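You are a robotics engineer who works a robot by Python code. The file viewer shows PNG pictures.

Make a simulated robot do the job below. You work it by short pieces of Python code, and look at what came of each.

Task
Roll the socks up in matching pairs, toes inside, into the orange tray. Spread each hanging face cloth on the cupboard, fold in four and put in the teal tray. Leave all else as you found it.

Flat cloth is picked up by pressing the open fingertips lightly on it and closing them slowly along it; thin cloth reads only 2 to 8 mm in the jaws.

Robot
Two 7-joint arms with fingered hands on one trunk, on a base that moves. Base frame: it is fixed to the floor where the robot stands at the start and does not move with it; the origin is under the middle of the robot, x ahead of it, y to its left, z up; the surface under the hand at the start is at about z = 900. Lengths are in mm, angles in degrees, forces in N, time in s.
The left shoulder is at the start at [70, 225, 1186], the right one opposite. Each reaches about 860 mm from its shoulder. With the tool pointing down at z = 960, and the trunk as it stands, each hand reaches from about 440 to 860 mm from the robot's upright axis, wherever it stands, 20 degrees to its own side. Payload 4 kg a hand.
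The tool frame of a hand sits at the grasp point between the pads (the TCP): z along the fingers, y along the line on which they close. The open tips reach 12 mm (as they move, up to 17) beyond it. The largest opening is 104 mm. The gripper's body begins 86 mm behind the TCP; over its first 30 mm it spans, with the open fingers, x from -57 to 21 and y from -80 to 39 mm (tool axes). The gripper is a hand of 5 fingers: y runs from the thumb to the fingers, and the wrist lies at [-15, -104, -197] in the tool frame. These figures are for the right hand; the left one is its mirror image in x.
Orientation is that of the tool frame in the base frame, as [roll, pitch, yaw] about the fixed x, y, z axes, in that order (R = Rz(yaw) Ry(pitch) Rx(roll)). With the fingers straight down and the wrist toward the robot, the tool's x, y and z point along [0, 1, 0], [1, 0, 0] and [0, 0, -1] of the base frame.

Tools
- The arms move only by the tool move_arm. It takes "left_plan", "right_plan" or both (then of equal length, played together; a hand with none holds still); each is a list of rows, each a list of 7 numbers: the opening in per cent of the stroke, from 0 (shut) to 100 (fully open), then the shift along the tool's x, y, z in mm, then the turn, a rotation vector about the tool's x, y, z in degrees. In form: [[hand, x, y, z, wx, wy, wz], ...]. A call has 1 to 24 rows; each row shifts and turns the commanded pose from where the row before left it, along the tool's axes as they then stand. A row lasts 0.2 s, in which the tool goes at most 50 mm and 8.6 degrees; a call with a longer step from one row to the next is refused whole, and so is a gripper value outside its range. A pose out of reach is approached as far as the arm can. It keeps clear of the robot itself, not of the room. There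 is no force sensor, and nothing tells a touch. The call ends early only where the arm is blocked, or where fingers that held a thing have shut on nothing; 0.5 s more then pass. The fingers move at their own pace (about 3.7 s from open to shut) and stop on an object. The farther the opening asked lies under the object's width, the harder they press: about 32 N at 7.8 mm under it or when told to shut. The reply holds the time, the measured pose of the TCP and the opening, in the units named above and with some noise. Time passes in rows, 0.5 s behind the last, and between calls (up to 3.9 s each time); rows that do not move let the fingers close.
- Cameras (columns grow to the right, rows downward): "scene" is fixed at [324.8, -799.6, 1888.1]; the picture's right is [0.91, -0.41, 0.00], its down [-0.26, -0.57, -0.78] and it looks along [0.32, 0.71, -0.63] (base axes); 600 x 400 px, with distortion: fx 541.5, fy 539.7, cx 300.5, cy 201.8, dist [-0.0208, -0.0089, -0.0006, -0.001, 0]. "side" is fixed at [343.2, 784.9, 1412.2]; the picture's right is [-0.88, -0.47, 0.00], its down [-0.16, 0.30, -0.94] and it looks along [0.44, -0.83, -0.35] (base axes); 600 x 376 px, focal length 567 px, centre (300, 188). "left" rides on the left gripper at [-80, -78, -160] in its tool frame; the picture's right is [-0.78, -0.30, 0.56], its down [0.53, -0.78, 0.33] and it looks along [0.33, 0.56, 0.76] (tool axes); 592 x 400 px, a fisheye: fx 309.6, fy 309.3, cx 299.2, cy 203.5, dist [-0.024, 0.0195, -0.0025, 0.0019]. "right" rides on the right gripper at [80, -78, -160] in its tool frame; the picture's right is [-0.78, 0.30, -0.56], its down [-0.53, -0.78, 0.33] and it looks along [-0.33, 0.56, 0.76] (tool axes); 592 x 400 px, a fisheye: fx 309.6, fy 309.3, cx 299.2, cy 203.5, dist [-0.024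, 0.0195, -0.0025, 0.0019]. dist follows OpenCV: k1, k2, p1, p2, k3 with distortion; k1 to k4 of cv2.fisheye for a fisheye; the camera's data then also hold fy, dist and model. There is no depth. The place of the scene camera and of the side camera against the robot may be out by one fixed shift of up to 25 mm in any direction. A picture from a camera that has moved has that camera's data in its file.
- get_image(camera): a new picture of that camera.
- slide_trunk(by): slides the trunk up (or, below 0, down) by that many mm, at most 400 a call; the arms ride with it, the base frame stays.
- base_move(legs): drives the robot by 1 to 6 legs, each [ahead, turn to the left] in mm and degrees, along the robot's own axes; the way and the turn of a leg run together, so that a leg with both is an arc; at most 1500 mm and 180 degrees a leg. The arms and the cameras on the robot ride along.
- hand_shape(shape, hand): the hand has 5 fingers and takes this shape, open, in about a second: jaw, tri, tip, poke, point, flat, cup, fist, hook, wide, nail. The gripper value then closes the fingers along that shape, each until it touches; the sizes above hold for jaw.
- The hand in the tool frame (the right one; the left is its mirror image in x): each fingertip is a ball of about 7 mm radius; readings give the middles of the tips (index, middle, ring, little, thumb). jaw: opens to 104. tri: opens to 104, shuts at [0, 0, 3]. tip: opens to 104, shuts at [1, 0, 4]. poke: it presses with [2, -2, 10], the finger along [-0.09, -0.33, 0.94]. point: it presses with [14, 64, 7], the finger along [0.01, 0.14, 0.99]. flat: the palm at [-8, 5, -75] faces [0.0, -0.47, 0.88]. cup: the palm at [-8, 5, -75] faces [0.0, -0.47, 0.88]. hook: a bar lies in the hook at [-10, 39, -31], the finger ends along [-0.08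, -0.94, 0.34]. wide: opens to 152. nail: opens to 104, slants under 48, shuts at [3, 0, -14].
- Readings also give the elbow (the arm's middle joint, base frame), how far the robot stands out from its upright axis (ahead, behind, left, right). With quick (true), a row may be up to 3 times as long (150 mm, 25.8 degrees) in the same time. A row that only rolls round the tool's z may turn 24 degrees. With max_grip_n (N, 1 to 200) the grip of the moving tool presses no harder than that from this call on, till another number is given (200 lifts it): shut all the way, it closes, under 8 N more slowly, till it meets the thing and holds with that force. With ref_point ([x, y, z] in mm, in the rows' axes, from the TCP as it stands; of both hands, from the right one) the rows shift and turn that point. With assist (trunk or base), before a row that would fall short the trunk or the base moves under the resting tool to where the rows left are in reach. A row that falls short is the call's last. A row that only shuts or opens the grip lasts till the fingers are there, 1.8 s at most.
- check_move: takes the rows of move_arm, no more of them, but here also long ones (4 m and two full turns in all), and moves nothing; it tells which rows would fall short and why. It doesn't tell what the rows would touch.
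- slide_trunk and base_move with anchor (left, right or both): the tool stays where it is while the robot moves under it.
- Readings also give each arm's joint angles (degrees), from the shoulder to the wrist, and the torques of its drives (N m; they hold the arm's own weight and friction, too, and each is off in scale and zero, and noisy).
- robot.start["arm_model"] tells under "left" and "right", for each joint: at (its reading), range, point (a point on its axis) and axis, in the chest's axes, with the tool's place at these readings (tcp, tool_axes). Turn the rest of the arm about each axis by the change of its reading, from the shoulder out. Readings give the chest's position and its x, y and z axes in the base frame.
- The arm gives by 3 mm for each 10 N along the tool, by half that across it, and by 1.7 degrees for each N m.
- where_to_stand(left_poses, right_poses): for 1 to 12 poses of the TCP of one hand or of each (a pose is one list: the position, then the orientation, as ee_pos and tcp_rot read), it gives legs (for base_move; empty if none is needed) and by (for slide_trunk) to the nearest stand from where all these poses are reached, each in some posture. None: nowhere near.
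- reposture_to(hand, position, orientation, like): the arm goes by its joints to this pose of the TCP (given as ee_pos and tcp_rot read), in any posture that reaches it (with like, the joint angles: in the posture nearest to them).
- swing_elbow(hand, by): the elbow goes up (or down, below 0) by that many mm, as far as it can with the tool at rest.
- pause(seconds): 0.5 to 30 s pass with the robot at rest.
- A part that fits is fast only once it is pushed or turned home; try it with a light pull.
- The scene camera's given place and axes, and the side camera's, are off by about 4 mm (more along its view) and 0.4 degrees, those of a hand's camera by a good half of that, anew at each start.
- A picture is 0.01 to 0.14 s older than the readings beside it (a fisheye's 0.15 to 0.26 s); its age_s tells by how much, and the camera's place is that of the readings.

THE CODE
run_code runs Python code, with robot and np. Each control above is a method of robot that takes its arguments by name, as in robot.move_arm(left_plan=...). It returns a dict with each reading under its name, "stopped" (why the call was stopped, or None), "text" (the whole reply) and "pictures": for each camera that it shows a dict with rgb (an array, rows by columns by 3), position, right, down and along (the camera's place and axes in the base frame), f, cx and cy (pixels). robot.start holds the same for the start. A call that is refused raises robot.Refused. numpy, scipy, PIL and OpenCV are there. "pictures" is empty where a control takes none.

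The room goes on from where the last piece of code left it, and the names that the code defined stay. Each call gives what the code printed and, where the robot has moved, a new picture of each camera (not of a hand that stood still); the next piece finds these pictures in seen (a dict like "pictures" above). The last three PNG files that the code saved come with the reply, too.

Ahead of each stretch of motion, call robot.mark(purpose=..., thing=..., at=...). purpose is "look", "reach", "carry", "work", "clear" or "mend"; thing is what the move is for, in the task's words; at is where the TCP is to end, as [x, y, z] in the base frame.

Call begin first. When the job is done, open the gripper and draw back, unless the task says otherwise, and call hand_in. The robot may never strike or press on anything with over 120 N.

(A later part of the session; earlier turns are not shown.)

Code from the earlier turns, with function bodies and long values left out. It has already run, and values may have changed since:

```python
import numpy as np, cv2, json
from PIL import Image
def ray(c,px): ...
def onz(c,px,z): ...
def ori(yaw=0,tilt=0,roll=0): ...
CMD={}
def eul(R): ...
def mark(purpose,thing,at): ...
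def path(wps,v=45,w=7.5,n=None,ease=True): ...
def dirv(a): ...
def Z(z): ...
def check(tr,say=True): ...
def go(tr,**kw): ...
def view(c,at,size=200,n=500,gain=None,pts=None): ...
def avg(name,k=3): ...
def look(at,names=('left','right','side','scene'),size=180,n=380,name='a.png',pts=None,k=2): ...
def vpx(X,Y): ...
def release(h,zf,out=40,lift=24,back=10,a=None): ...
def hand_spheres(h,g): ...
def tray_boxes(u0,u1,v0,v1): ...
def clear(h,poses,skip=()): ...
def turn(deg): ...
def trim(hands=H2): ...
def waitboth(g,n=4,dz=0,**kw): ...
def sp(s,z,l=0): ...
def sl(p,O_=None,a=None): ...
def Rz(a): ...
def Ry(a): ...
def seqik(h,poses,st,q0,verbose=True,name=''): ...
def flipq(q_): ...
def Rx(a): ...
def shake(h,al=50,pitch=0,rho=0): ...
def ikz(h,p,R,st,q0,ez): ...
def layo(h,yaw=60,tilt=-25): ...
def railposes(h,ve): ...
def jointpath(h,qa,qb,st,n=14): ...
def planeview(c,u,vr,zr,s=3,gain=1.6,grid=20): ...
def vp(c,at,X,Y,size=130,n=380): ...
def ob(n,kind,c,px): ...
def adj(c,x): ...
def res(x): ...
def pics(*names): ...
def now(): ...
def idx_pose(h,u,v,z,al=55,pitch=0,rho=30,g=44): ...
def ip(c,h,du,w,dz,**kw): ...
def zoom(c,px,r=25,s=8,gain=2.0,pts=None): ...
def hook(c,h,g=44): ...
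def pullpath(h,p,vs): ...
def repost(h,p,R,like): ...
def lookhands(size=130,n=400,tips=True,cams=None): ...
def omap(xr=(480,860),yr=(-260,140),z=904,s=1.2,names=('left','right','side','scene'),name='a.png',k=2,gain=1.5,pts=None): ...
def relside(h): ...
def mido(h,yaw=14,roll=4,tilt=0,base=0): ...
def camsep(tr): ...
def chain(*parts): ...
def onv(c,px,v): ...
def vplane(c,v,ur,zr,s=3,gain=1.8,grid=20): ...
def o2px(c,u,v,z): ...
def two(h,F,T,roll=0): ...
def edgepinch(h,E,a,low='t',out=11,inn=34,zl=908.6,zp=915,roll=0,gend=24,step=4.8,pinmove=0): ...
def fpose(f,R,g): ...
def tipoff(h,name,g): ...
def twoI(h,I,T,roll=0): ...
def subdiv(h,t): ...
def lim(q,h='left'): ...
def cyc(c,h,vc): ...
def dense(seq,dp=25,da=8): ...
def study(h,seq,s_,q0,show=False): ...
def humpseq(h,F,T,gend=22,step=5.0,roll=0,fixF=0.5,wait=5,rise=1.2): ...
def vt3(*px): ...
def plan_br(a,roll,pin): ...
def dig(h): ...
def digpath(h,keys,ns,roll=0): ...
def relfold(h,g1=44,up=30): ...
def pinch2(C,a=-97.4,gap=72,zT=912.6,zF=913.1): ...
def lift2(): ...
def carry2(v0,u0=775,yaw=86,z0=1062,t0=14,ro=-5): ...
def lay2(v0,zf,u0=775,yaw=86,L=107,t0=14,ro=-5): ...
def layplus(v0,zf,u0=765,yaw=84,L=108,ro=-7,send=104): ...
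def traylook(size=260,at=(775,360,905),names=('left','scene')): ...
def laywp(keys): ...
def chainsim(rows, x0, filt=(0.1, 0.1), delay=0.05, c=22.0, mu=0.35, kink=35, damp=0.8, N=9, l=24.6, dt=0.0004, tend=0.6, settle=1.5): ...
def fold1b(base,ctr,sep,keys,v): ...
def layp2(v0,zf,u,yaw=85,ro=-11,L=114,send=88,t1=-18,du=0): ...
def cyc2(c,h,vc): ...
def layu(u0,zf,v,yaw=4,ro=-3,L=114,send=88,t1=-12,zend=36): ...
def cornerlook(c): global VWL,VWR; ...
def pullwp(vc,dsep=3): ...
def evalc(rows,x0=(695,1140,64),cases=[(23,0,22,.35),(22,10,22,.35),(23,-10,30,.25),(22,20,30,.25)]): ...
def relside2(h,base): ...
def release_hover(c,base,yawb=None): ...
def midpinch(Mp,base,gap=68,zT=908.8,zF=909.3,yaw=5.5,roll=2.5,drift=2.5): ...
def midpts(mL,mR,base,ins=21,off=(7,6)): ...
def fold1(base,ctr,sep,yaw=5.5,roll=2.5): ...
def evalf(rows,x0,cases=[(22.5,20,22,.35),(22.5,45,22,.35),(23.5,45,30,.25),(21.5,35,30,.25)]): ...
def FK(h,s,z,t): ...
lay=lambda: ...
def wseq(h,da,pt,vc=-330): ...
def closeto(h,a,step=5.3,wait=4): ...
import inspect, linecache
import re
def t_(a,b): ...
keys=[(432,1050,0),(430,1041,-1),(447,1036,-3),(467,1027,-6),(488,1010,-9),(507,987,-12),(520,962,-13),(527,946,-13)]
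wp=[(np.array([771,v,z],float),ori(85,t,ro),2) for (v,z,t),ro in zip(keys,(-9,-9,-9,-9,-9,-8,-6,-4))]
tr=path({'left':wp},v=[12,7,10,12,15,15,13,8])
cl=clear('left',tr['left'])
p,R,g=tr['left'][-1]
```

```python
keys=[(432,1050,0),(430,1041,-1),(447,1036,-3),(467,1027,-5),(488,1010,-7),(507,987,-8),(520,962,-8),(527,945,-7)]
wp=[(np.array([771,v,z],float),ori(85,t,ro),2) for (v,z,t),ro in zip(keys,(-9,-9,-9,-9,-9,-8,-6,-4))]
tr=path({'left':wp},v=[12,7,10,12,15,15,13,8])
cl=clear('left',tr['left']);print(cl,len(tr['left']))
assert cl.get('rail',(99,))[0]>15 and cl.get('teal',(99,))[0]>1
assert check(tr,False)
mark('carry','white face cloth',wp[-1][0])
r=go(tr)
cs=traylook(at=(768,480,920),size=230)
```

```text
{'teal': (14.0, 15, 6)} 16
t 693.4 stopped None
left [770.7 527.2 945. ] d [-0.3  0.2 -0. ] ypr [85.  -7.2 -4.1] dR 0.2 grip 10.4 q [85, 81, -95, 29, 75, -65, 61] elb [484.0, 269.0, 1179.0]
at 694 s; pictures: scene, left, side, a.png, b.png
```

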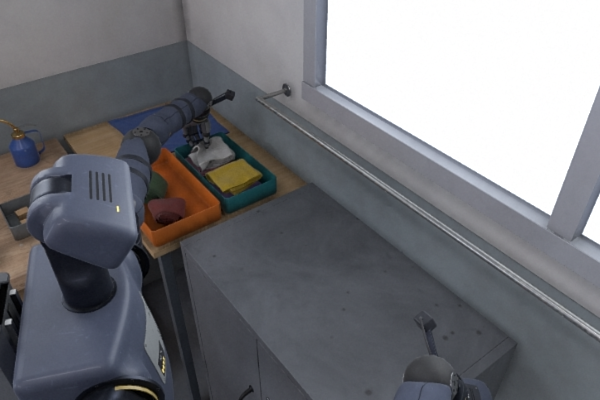

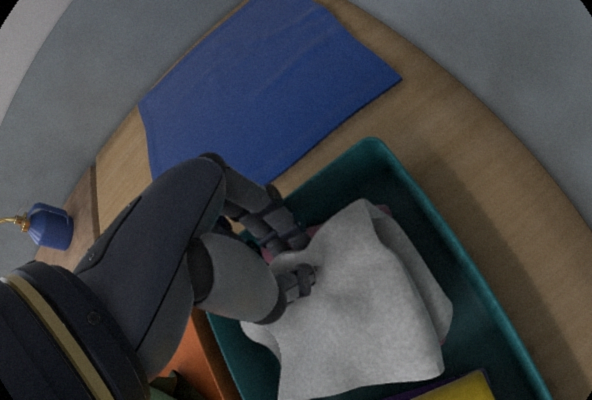

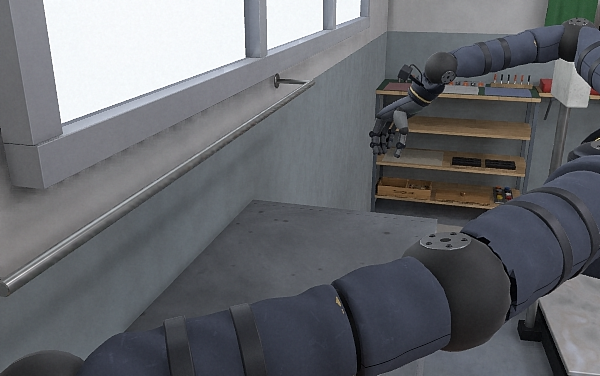

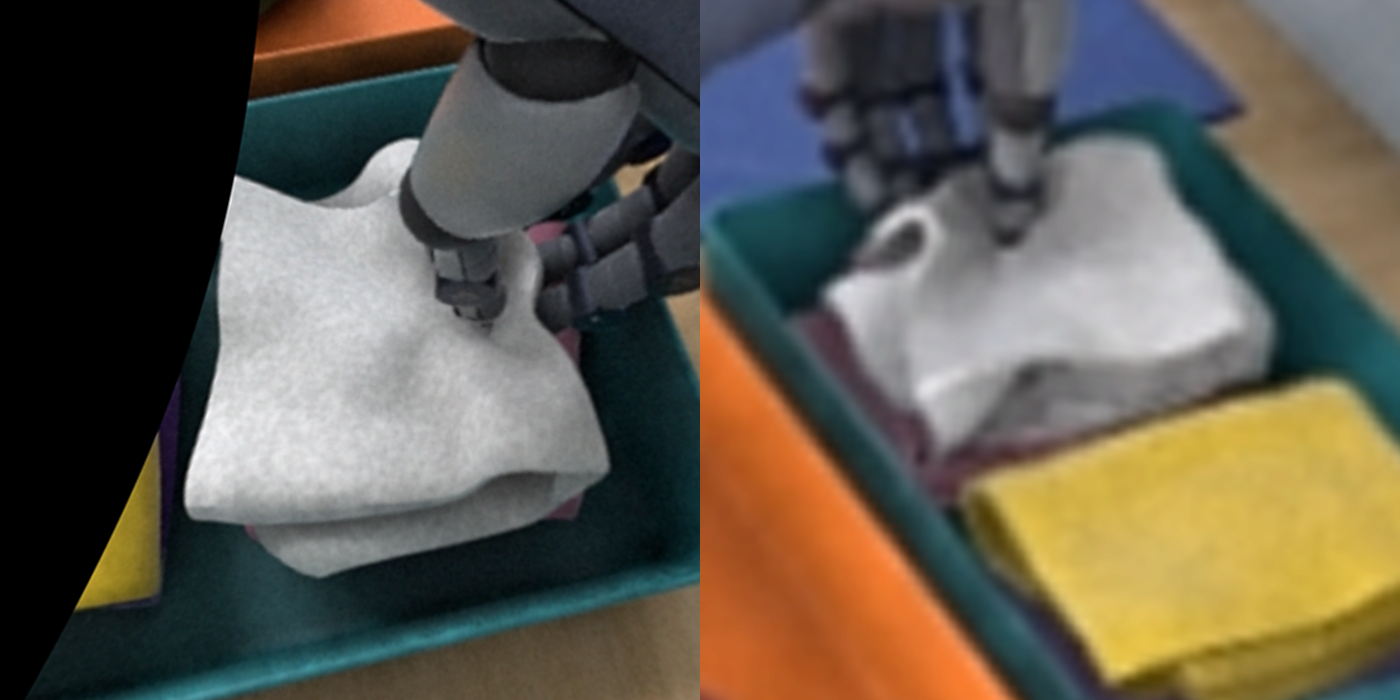

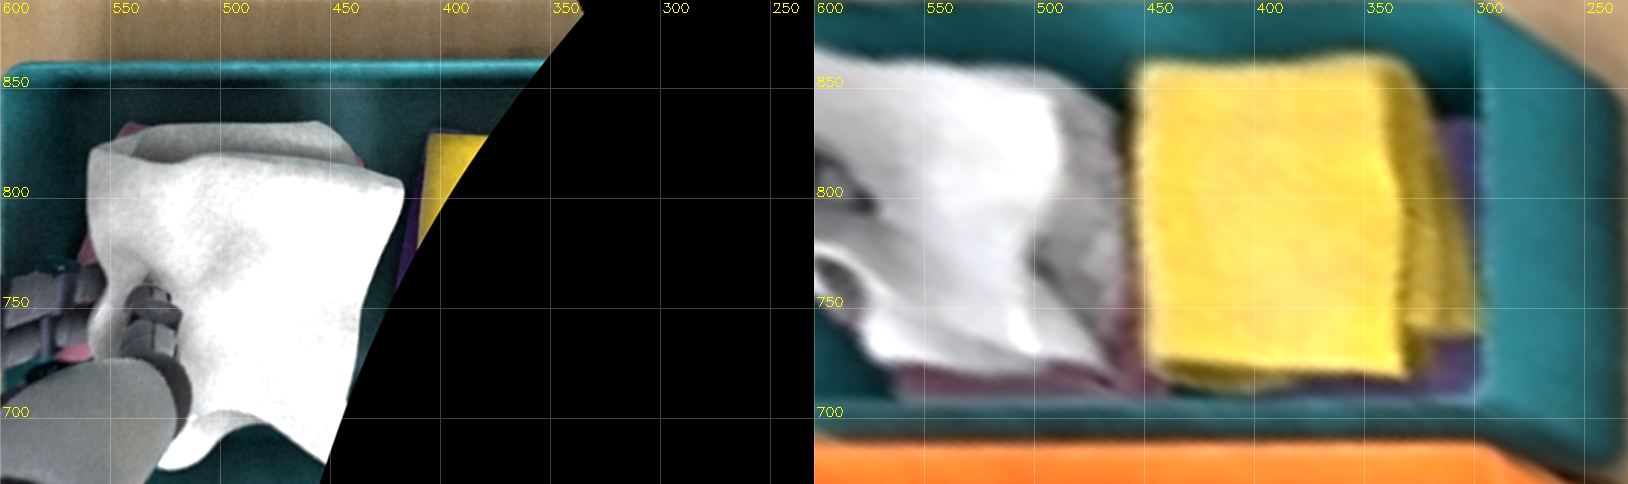

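```python
cs,row=look((775,480,925),names=('left','scene'),size=170,n=900,k=8)
c=cs['left'];Image.fromarray(np.clip(cv2.resize(c['rgb'][170:400,220:520].astype(np.float32),None,fx=4.5,fy=4.5,interpolation=cv2.INTER_CUBIC)*1.7,0,255).astype(np.uint8)).save('b.png')
```

```text
at 694 s; pictures: a.png, b.png
```

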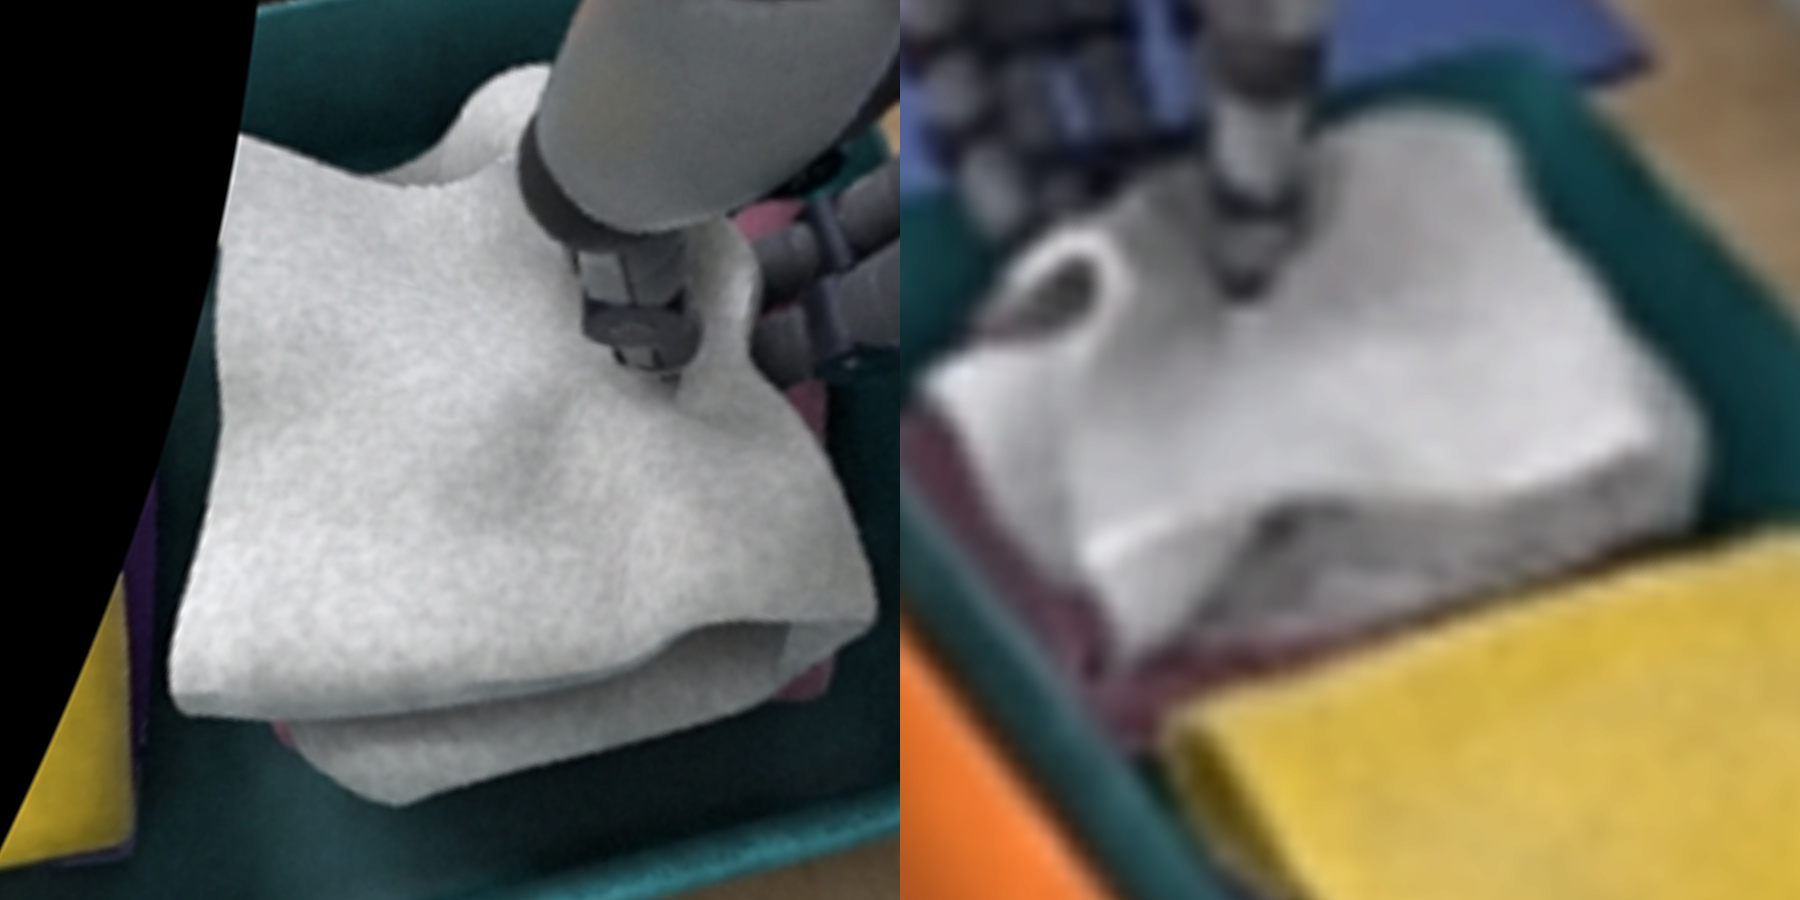

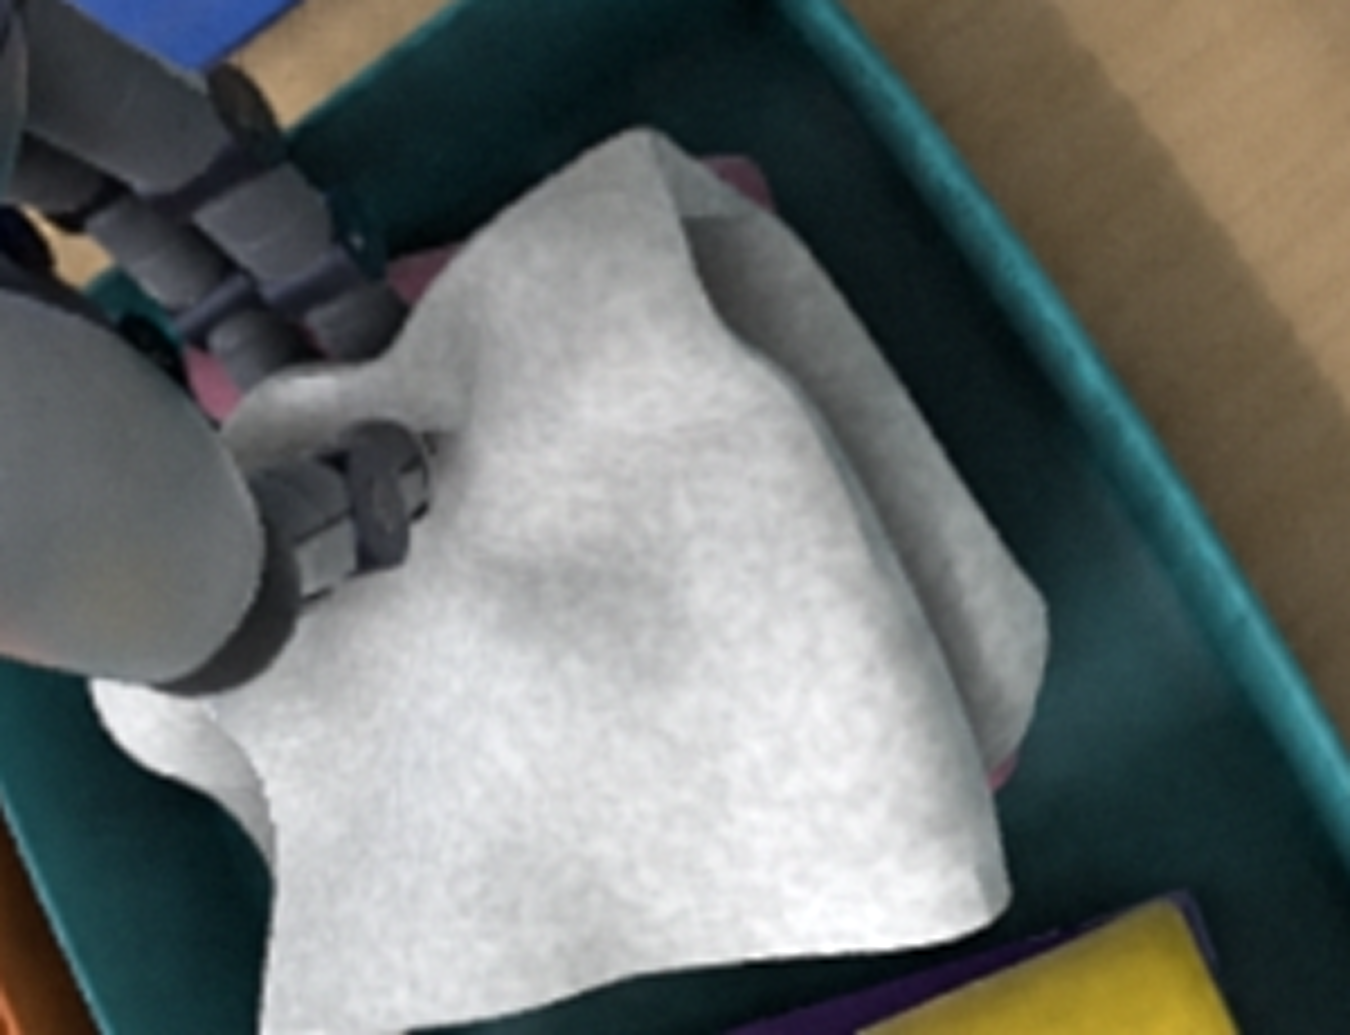

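```python
print('kink',vt3((400,805),(1705,428)))
print('low end',vt3((297,747),(1690,520)))
print('top corner wall',vt3((175,700),(1650,445)))
print('fold wall',vt3((875,615),(1500,120)))
print('top corner robot',vt3((240,133),(1085,560)))
print('pink',vt3((283,735),(1680,535)))
c=cs['left'];print(c['position'].round())
for px in ((780,690),(600,750),(400,805),(340,783),(297,747)):
    print(px,[onz(*vpx(*px),z).round().tolist() for z in (918,930)])
cS=avg('scene',24)
Image.fromarray(np.hstack([view(cS,(775,455,925),150,900,gain=2.3),np.clip((view(cS,(790,445,925),100,900,gain=1.0).astype(float)-25)*4,0,255).astype(np.uint8)])).save('a.png')
```

```text
kink (array([836.3, 456.2, 926.8]), [1.6, 1.6])
low end (array([823.5, 439.6, 919.6]), [2.8, 2.8])
top corner wall (array([811.6, 427.3, 947. ]), [0.2, 0.2])
fold wall (array([827.8, 531.2, 957.3]), [3.2, 3.2])
top corner robot (array([707. , 453.3, 936.6]), [1.7, 1.7])
pink (array([820.6, 437.5, 918.4]), [2.6, 2.6])
[ 836.  465. 1118.]
(780, 690) [[832.0, 528.0, 918.0], [832.0, 525.0, 930.0]]
(600, 750) [[834.0, 494.0, 918.0], [834.0, 492.0, 930.0]]
(400, 805) [[835.0, 457.0, 918.0], [835.0, 457.0, 930.0]]
(340, 783) [[829.0, 447.0, 918.0], [829.0, 448.0, 930.0]]
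(297, 747) [[821.0, 441.0, 918.0], [822.0, 442.0, 930.0]]
at 694 s; pictures: a.png
```

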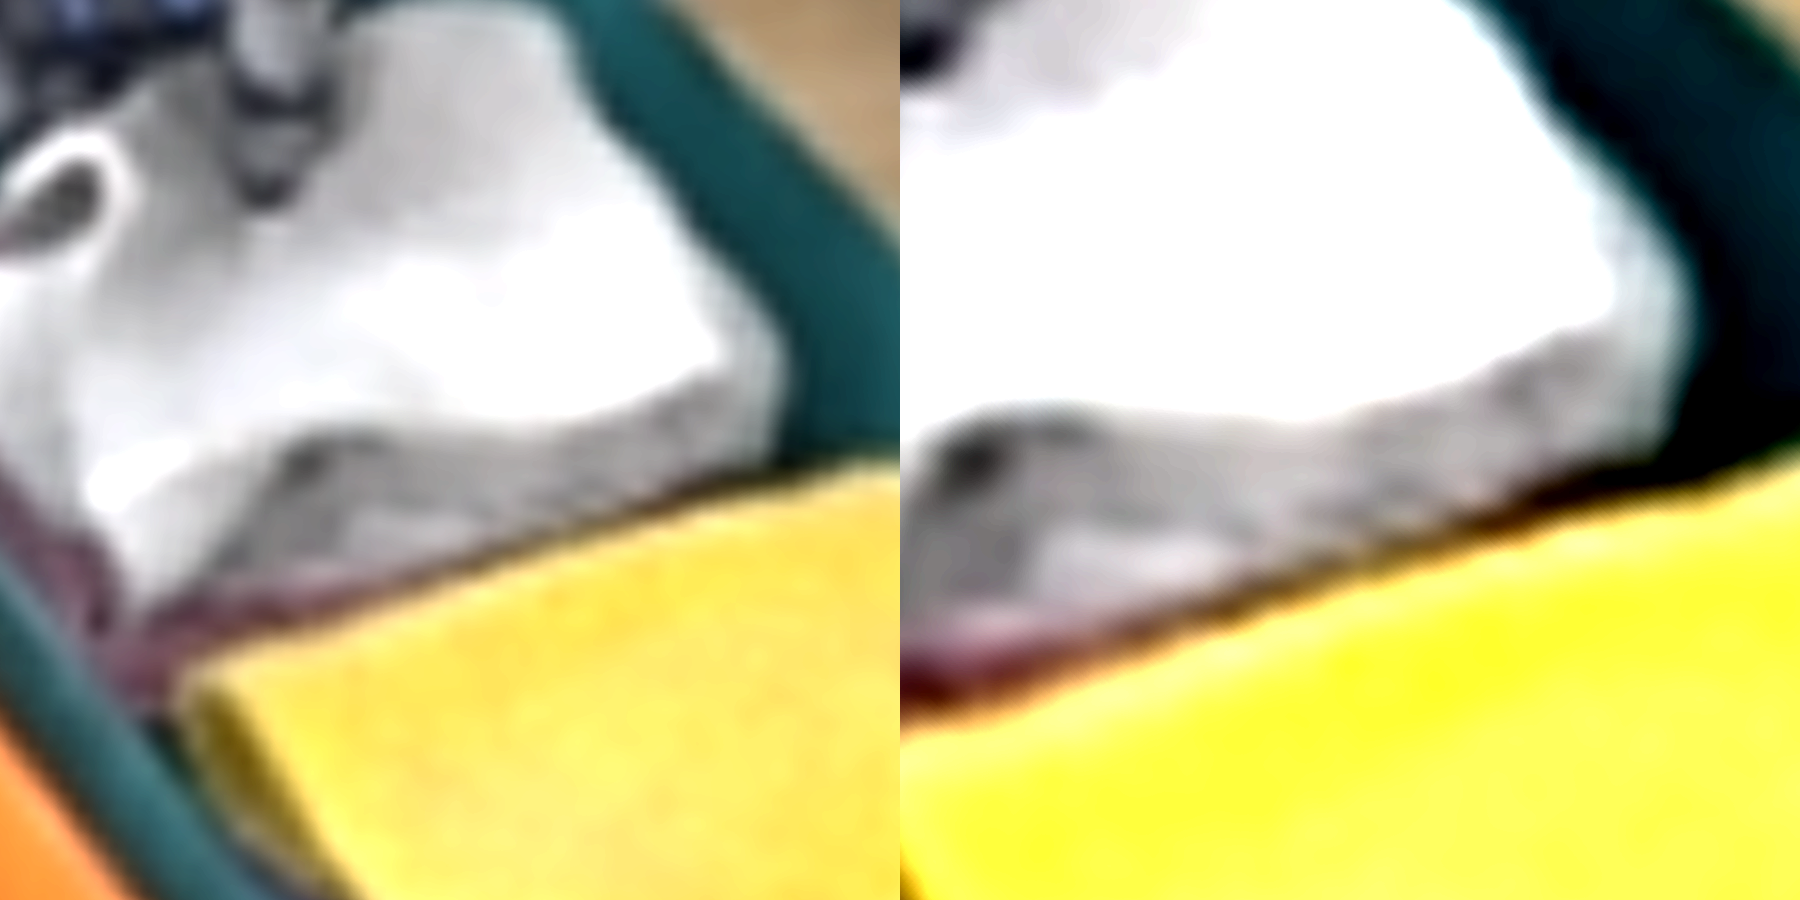

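```python
F0,T0=dig('left');print(F0.round(1),T0.round(1))
d=dirv(85)
keys=[(F0,T0),(F0+d*5+Z(2),T0-d*7+Z(-1)),(F0+d*13+Z(11),T0-d*12+Z(2)),(F0+d*13+Z(32),T0-d*16+Z(22)),(F0-d*14+Z(52),T0-d*42+Z(46))]
t1={'left':digpath('left',keys,[3,2,2,2],roll=-4)}
print([(a[0].round().tolist(),eul(a[1]).round().tolist(),round(a[2])) for a in t1['left']])
cl=clear('left',t1['left']);print(cl);assert cl['teal'][0]>0 and cl.get('rail',(99,))[0]>15
assert check(t1,False)
mark('clear','white face cloth',t1['left'][-1][0])
r=go(t1)
cs=traylook(at=(768,480,920),size=230)
```

```text
[772.2 537.4 939.9] [770.1 515.3 944.1]
[([771.0, 527.0, 945.0], [85.0, -4.0, -4.0], 12), ([771.0, 526.0, 945.0], [85.0, -1.0, -4.0], 16), ([771.0, 526.0, 946.0], [85.0, 0.0, -4.0], 20), ([771.0, 526.0, 949.0], [85.0, 5.0, -4.0], 26), ([771.0, 527.0, 952.0], [85.0, 8.0, -4.0], 33), ([771.0, 526.0, 962.0], [85.0, 8.0, -4.0], 35), ([771.0, 525.0, 972.0], [85.0, 8.0, -4.0], 37), ([770.0, 512.0, 983.0], [85.0, 6.0, -4.0], 36), ([768.0, 499.0, 994.0], [85.0, 4.0, -4.0], 36)]
{'teal': (12.6, 0, 6)}
t 696.5 stopped None
left [768.1 498.7 994.5] d [-0.4  0.2  0.4] ypr [84.6  3.7 -4.1] dR 0.3 grip 36.3 q [90, 91, -91, 59, 52, -75, 79] elb [430.0, 297.0, 1187.0]
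at 696 s; pictures: scene, left, side, a.png, b.png
```

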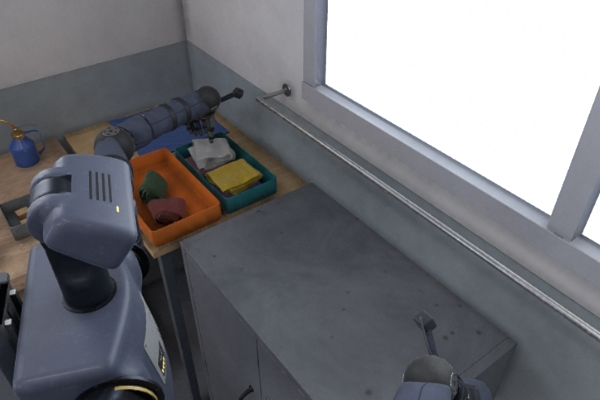

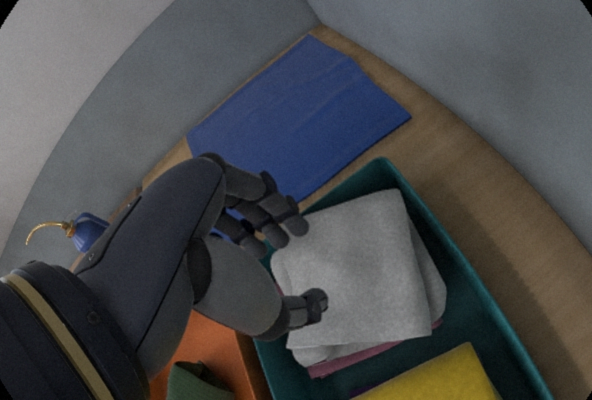

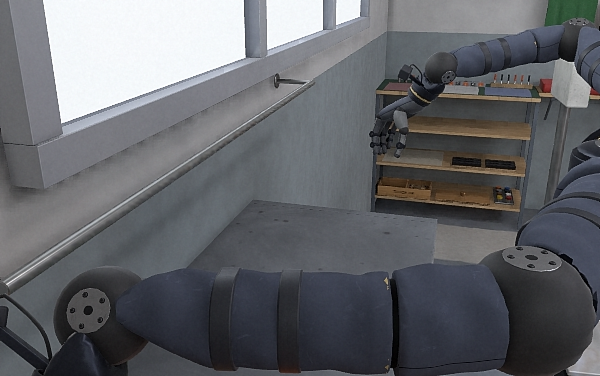

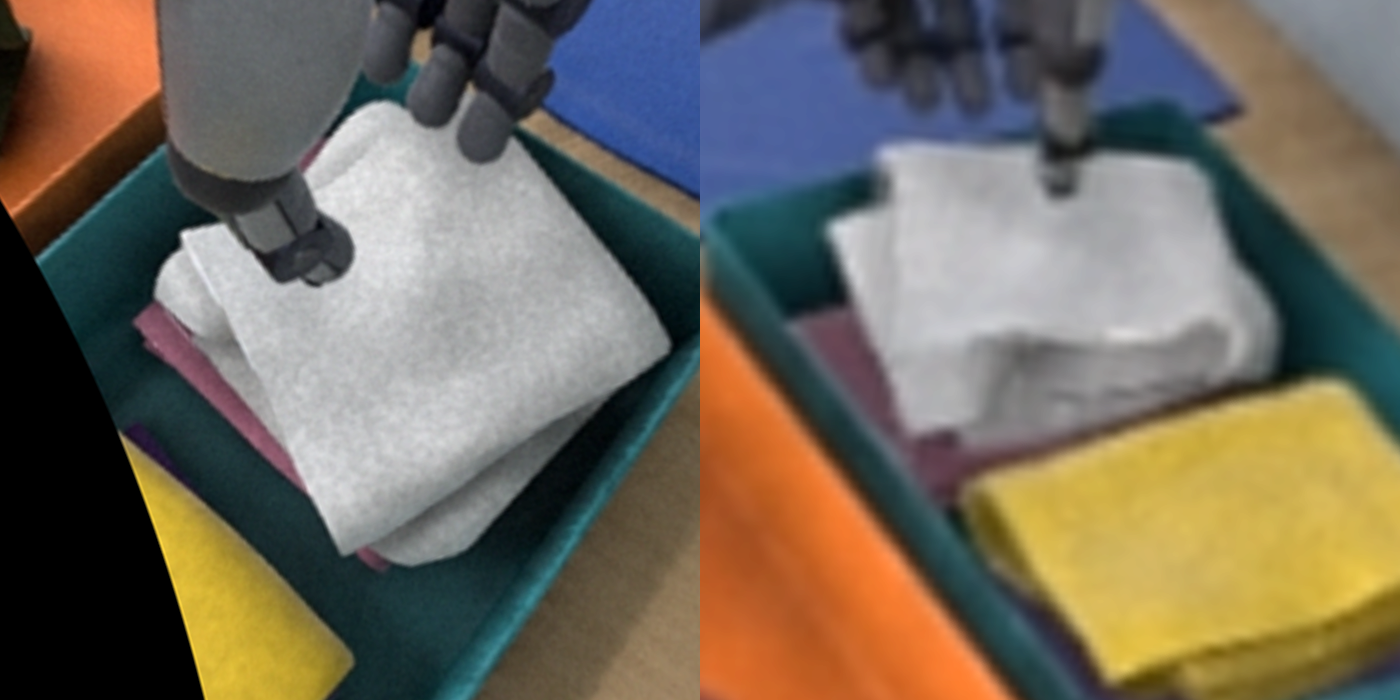

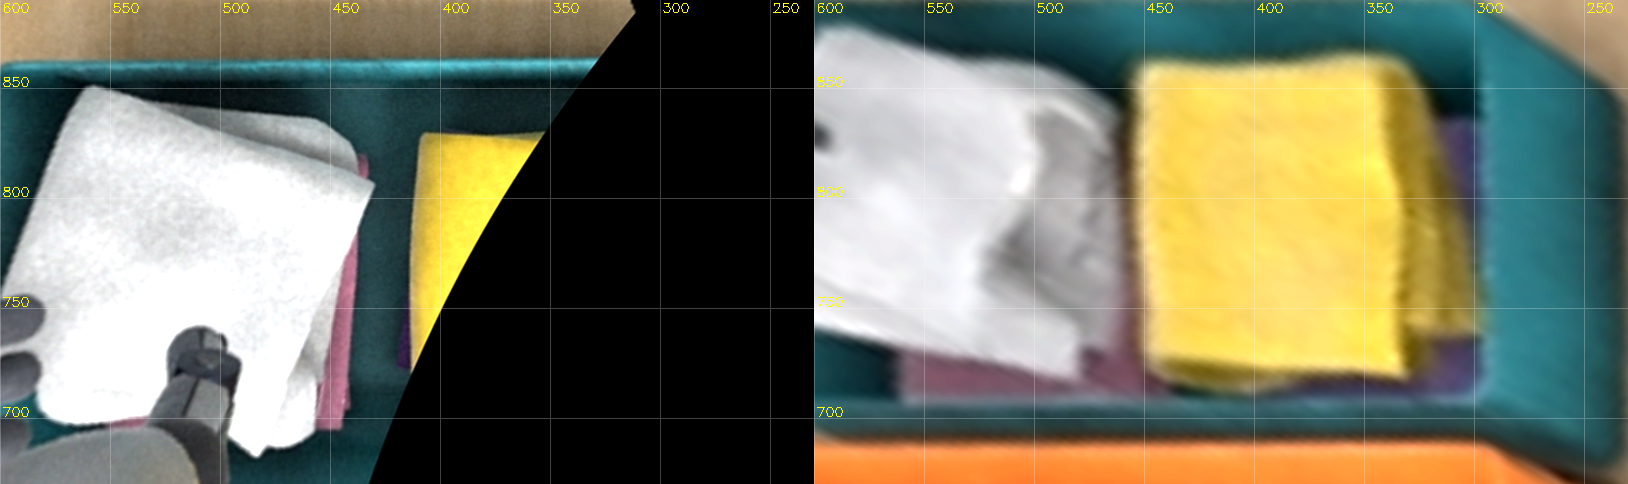

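```python
cs,row=look((772,495,930),names=('left','scene'),size=200,n=900,k=10)
```

```text
at 696 s; pictures: a.png
```

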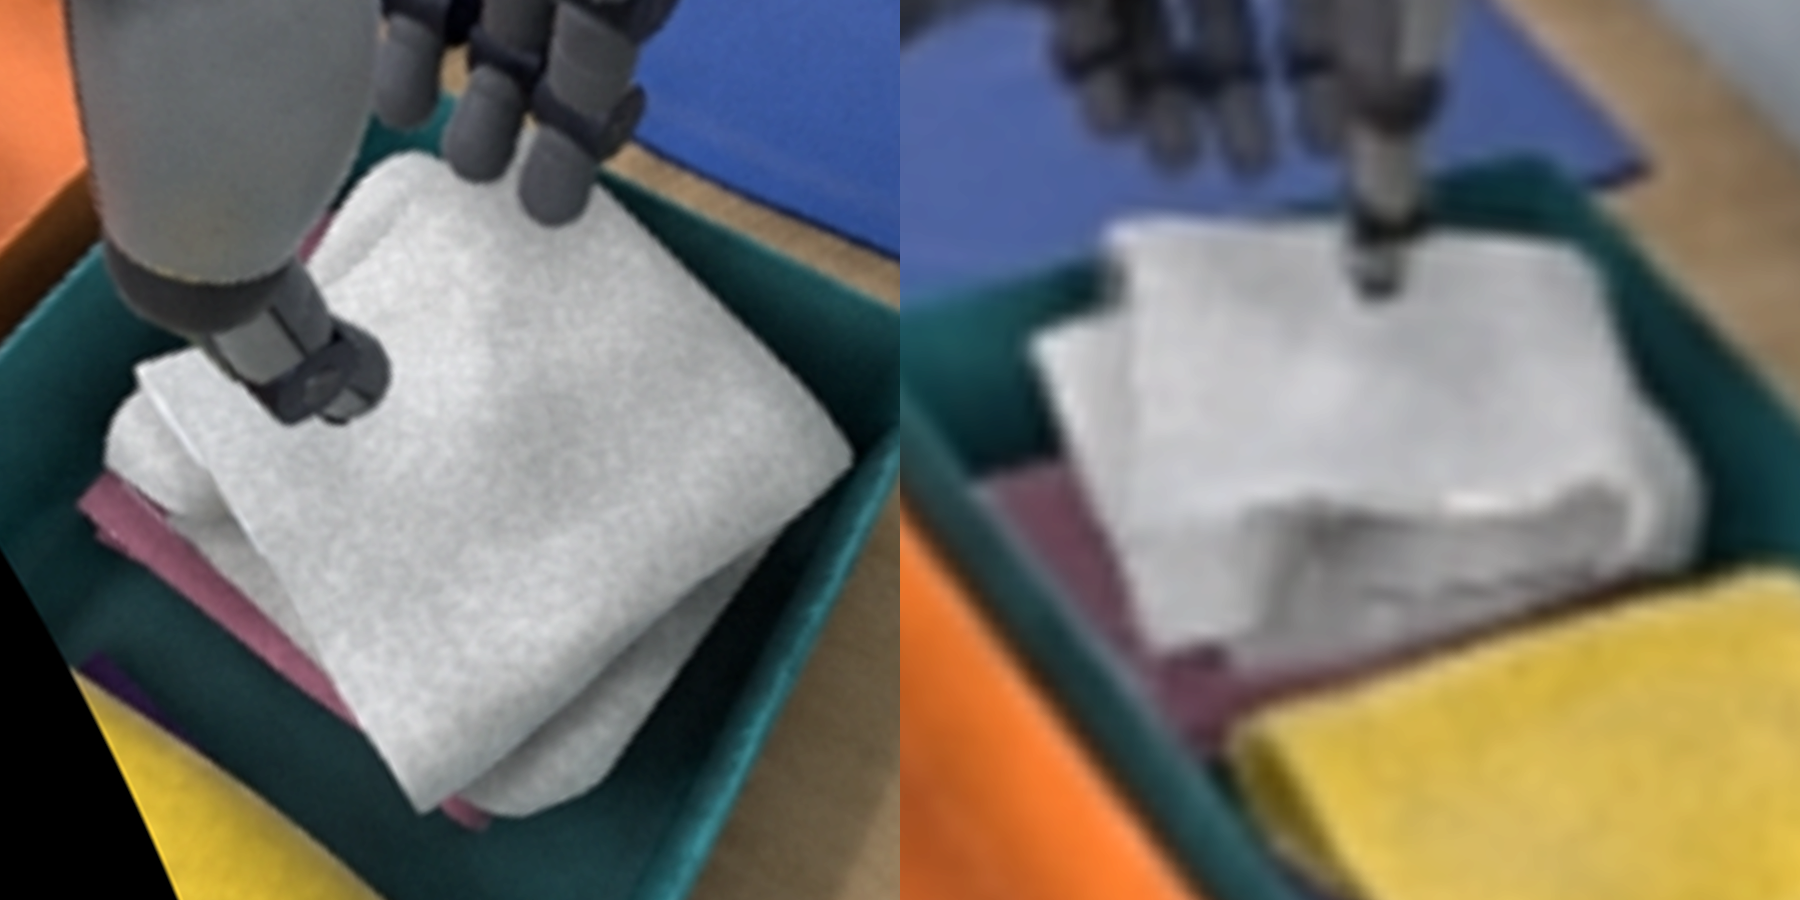

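```python
print('top wall corner',vt3((420,810),(1615,485)))
print('fold wall',vt3((852,460),(1585,255)))
print('top outer robot corner',vt3((137,370),(1135,530)),vt3((137,370),(1140,510)))
print('inner robot corner',vt3((108,465),(1152,655)))
print('inner fold robot',vt3((400,155),(1035,340)))
print('bottom kink',vt3((603,782),(1700,485)),'bottom corner',vt3((470,800),(1680,570)),vt3((520,815),(1690,550)))
print('bottom robot corner',vt3((165,515),(1235,665)))
o,d=ray(*vpx(1112,228));print('outer fold robot',[(o+d*(z-o[2])/d[2]).round().tolist() for z in (935,945,955)])
print('mid edge',vt3((275,575),(1330,497)), vt3((340,700),(1470,505)))
```

```text
top wall corner (array([807.4, 427.1, 950.3]), [3.6, 3.6])
fold wall (array([848.3, 534.2, 939.7]), [1.1, 1.1])
top outer robot corner (array([708.1, 469. , 942.4]), [0.7, 0.7]) (array([709.9, 468.4, 946.8]), [0.2, 0.2])
inner robot corner (array([705.2, 453.1, 920. ]), [0.2, 0.2])
inner fold robot (array([720.8, 552.3, 939.2]), [0.4, 0.4])
bottom kink (array([836.1, 450.6, 929.3]), [0.5, 0.5]) bottom corner (array([818.5, 432.7, 923.3]), [3.8, 3.8]) (array([826.1, 437.1, 923.1]), [1.2, 1.2])
bottom robot corner (array([722.7, 450.7, 914.5]), [1.3, 1.3])
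outer fold robot [[758.0, 597.0, 935.0], [752.0, 581.0, 945.0], [746.0, 566.0, 955.0]]
mid edge (array([754.9, 452.6, 943.6]), [7.4, 7.4]) (array([780.9, 438. , 944.4]), [6.4, 6.4])
at 696 s; pictures: none, as the robot has not moved
```

```python
trim(('left',))
F0,T0=dig('left');print(F0.round(1),T0.round(1))
A=lambda *a:np.array(a,float)
keys=[(F0,T0),(A(760,540,966),A(746,474,961)),(A(760,540,949),A(746,474,944)),(A(759,526,938),A(755,461,935)),(A(759,525,928),A(756,460,927)),(A(759,525,928),A(756,460,927)),(A(759,526,945),A(756,460,943)),(A(759,522,975),A(755,456,973))]
t1={'left':digpath('left',keys,[4,2,4,2,1,2,2],roll=-3)}
print([(a[0].round().tolist(),eul(a[1]).round().tolist(),round(a[2])) for a in t1['left']])
cl=clear('left',t1['left']);print(cl);assert cl.get('teal',(99,))[0]>3 and cl.get('rail',(99,))[0]>15
print(check(t1,False))
```

```text
[771.  523.4 991.9] [766.4 473.5 990.1]
[([765.0, 501.0, 987.0], [83.0, 4.0, -3.0], 40), ([761.0, 503.0, 980.0], [81.0, 5.0, -3.0], 44), ([757.0, 505.0, 973.0], [79.0, 5.0, -3.0], 49), ([753.0, 507.0, 967.0], [78.0, 6.0, -3.0], 53), ([753.0, 507.0, 958.0], [78.0, 6.0, -3.0], 53), ([753.0, 507.0, 950.0], [78.0, 6.0, -3.0], 53), ([754.0, 504.0, 947.0], [80.0, 5.0, -3.0], 52), ([755.0, 500.0, 945.0], [82.0, 5.0, -3.0], 52), ([756.0, 497.0, 942.0], [84.0, 4.0, -3.0], 51), ([757.0, 494.0, 940.0], [86.0, 4.0, -3.0], 51), ([757.0, 493.0, 935.0], [87.0, 3.0, -3.0], 51), ([757.0, 493.0, 931.0], [87.0, 2.0, -3.0], 51), ([757.0, 493.0, 931.0], [87.0, 2.0, -3.0], 51), ([757.0, 493.0, 939.0], [87.0, 3.0, -3.0], 51), ([757.0, 493.0, 947.0], [87.0, 3.0, -3.0], 52), ([757.0, 491.0, 962.0], [87.0, 3.0, -3.0], 52), ([757.0, 489.0, 977.0], [87.0, 3.0, -3.0], 52)]
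{'teal': (19.6, 5, 10)}
True
at 696 s; pictures: scene, side
```

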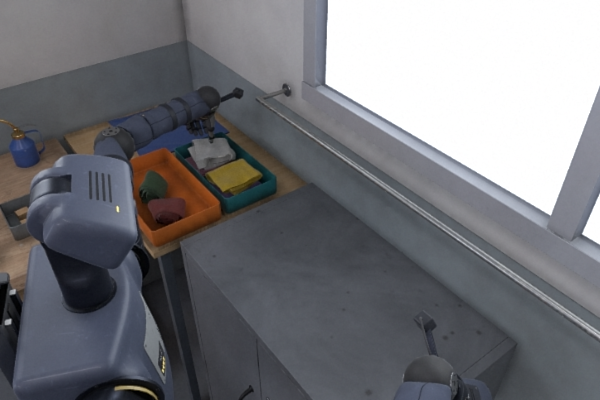

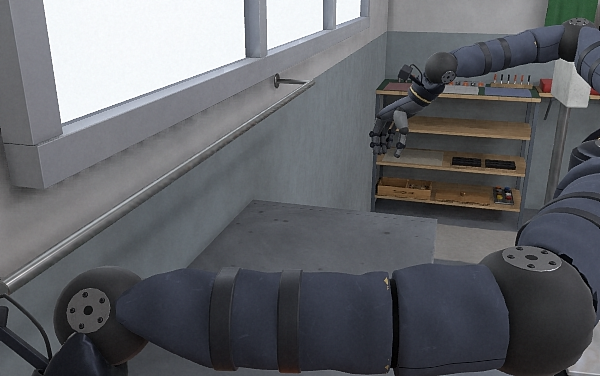

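```python
t1={'left':[(p,R,(g if i<3 else 52)) for i,(p,R,g) in enumerate(t1['left'])]}
mark('work','white face cloth',(757,493,931))
r=go(t1)
cs,row=look((772,495,930),names=('left','scene'),size=200,n=900,k=8)
```

```text
t 700.5 stopped None
left [756.6 489.2 977.4] d [-0.2  0.1  0.3] ypr [86.6  2.9 -3. ] dR 0.1 grip 52.2 q [86, 92, -91, 62, 53, -76, 83] elb [424.0, 299.0, 1187.0]
at 701 s; pictures: scene, left, side, a.png
```

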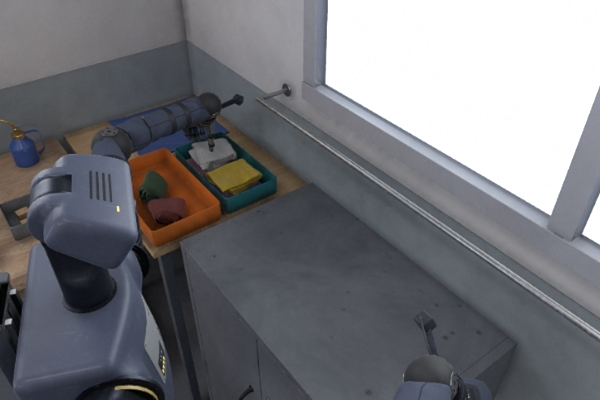

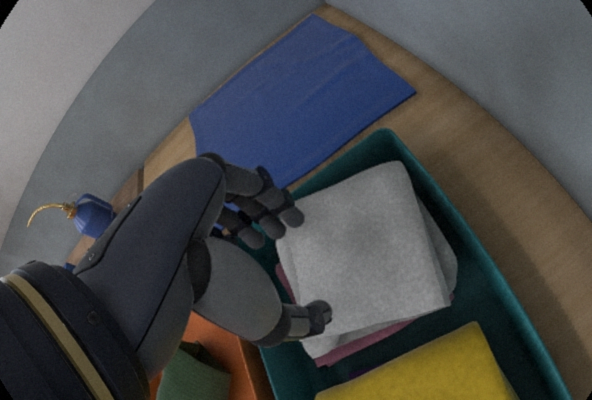

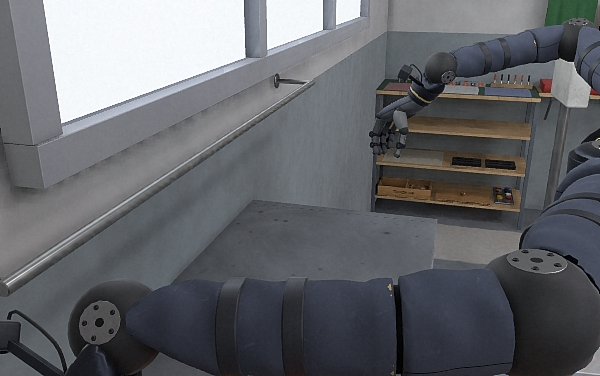

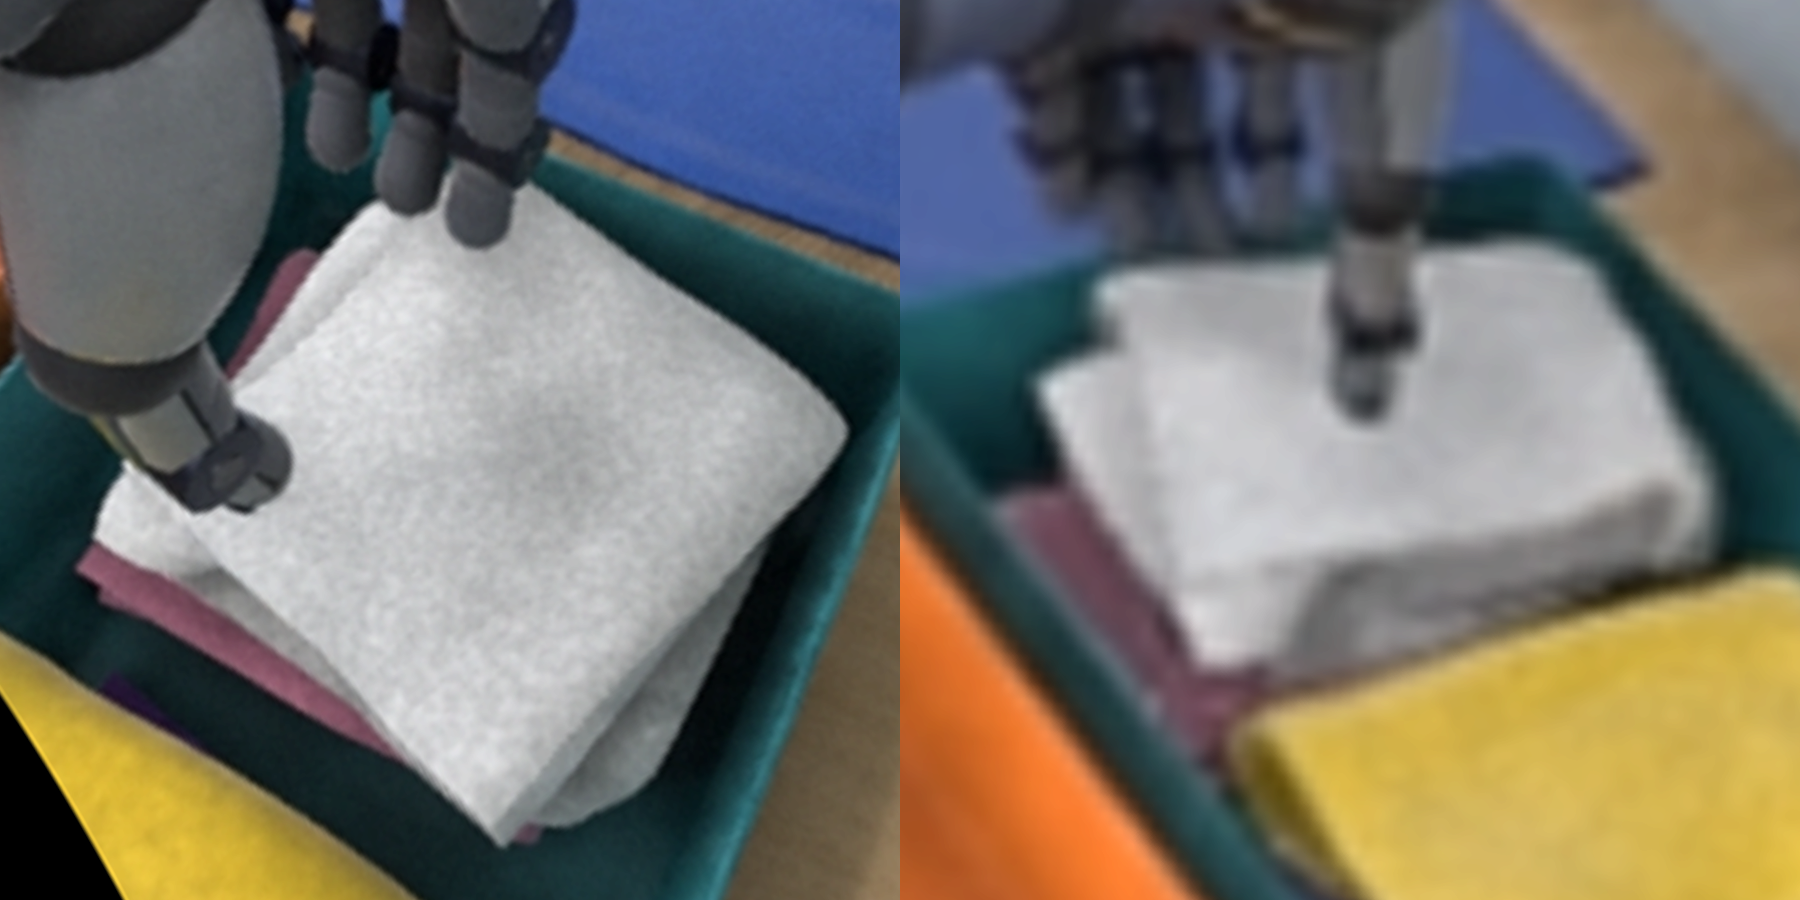

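```python
trim()
pR,RR,gR=CMD['right']
wl=[((745,440,1035),ori(82,2,-8),104),((700,300,1075),ori(70,2,-8),104),((660,190,1085),ori(58,2,-5),104)]
tr=path({'left':wl},v=[26,34,30])
tr['right']=[(pR,RR,104)]*len(tr['left'])
cl=clear('left',tr['left']);print(cl,len(tr['left']),clear('right',tr['right'][-1:]))
assert cl.get('rail',(99,))[0]>15 and cl.get('teal',(99,))[0]>10
assert check(tr,False)
mark('clear','white face cloth',wl[-1][0])
r=go(tr)
cs,row=look((680,410,905),names=('left','scene'),size=480,n=850,k=6)
```

```text
{} 13 {}
t 703.5 stopped None
left [ 658.9  191.  1085.5] d [-1.1  1.   0.5] ypr [57.9  1.9 -4.7] dR 0.3 grip 95.8 q [98, 104, -77, 130, 61, -109, 94] elb [359.0, 317.0, 1183.0]
right [ 650.2 -594.9 1035.1] d [0.2 0.1 0.1] ypr [-32.   -6.   15.9] dR 0.1 grip 95.1 q [119, 51, -120, 104, 81, -53, 76] elb [262.0, -730.0, 1285.0]
at 706 s; pictures: scene, right, left, side, a.png
```

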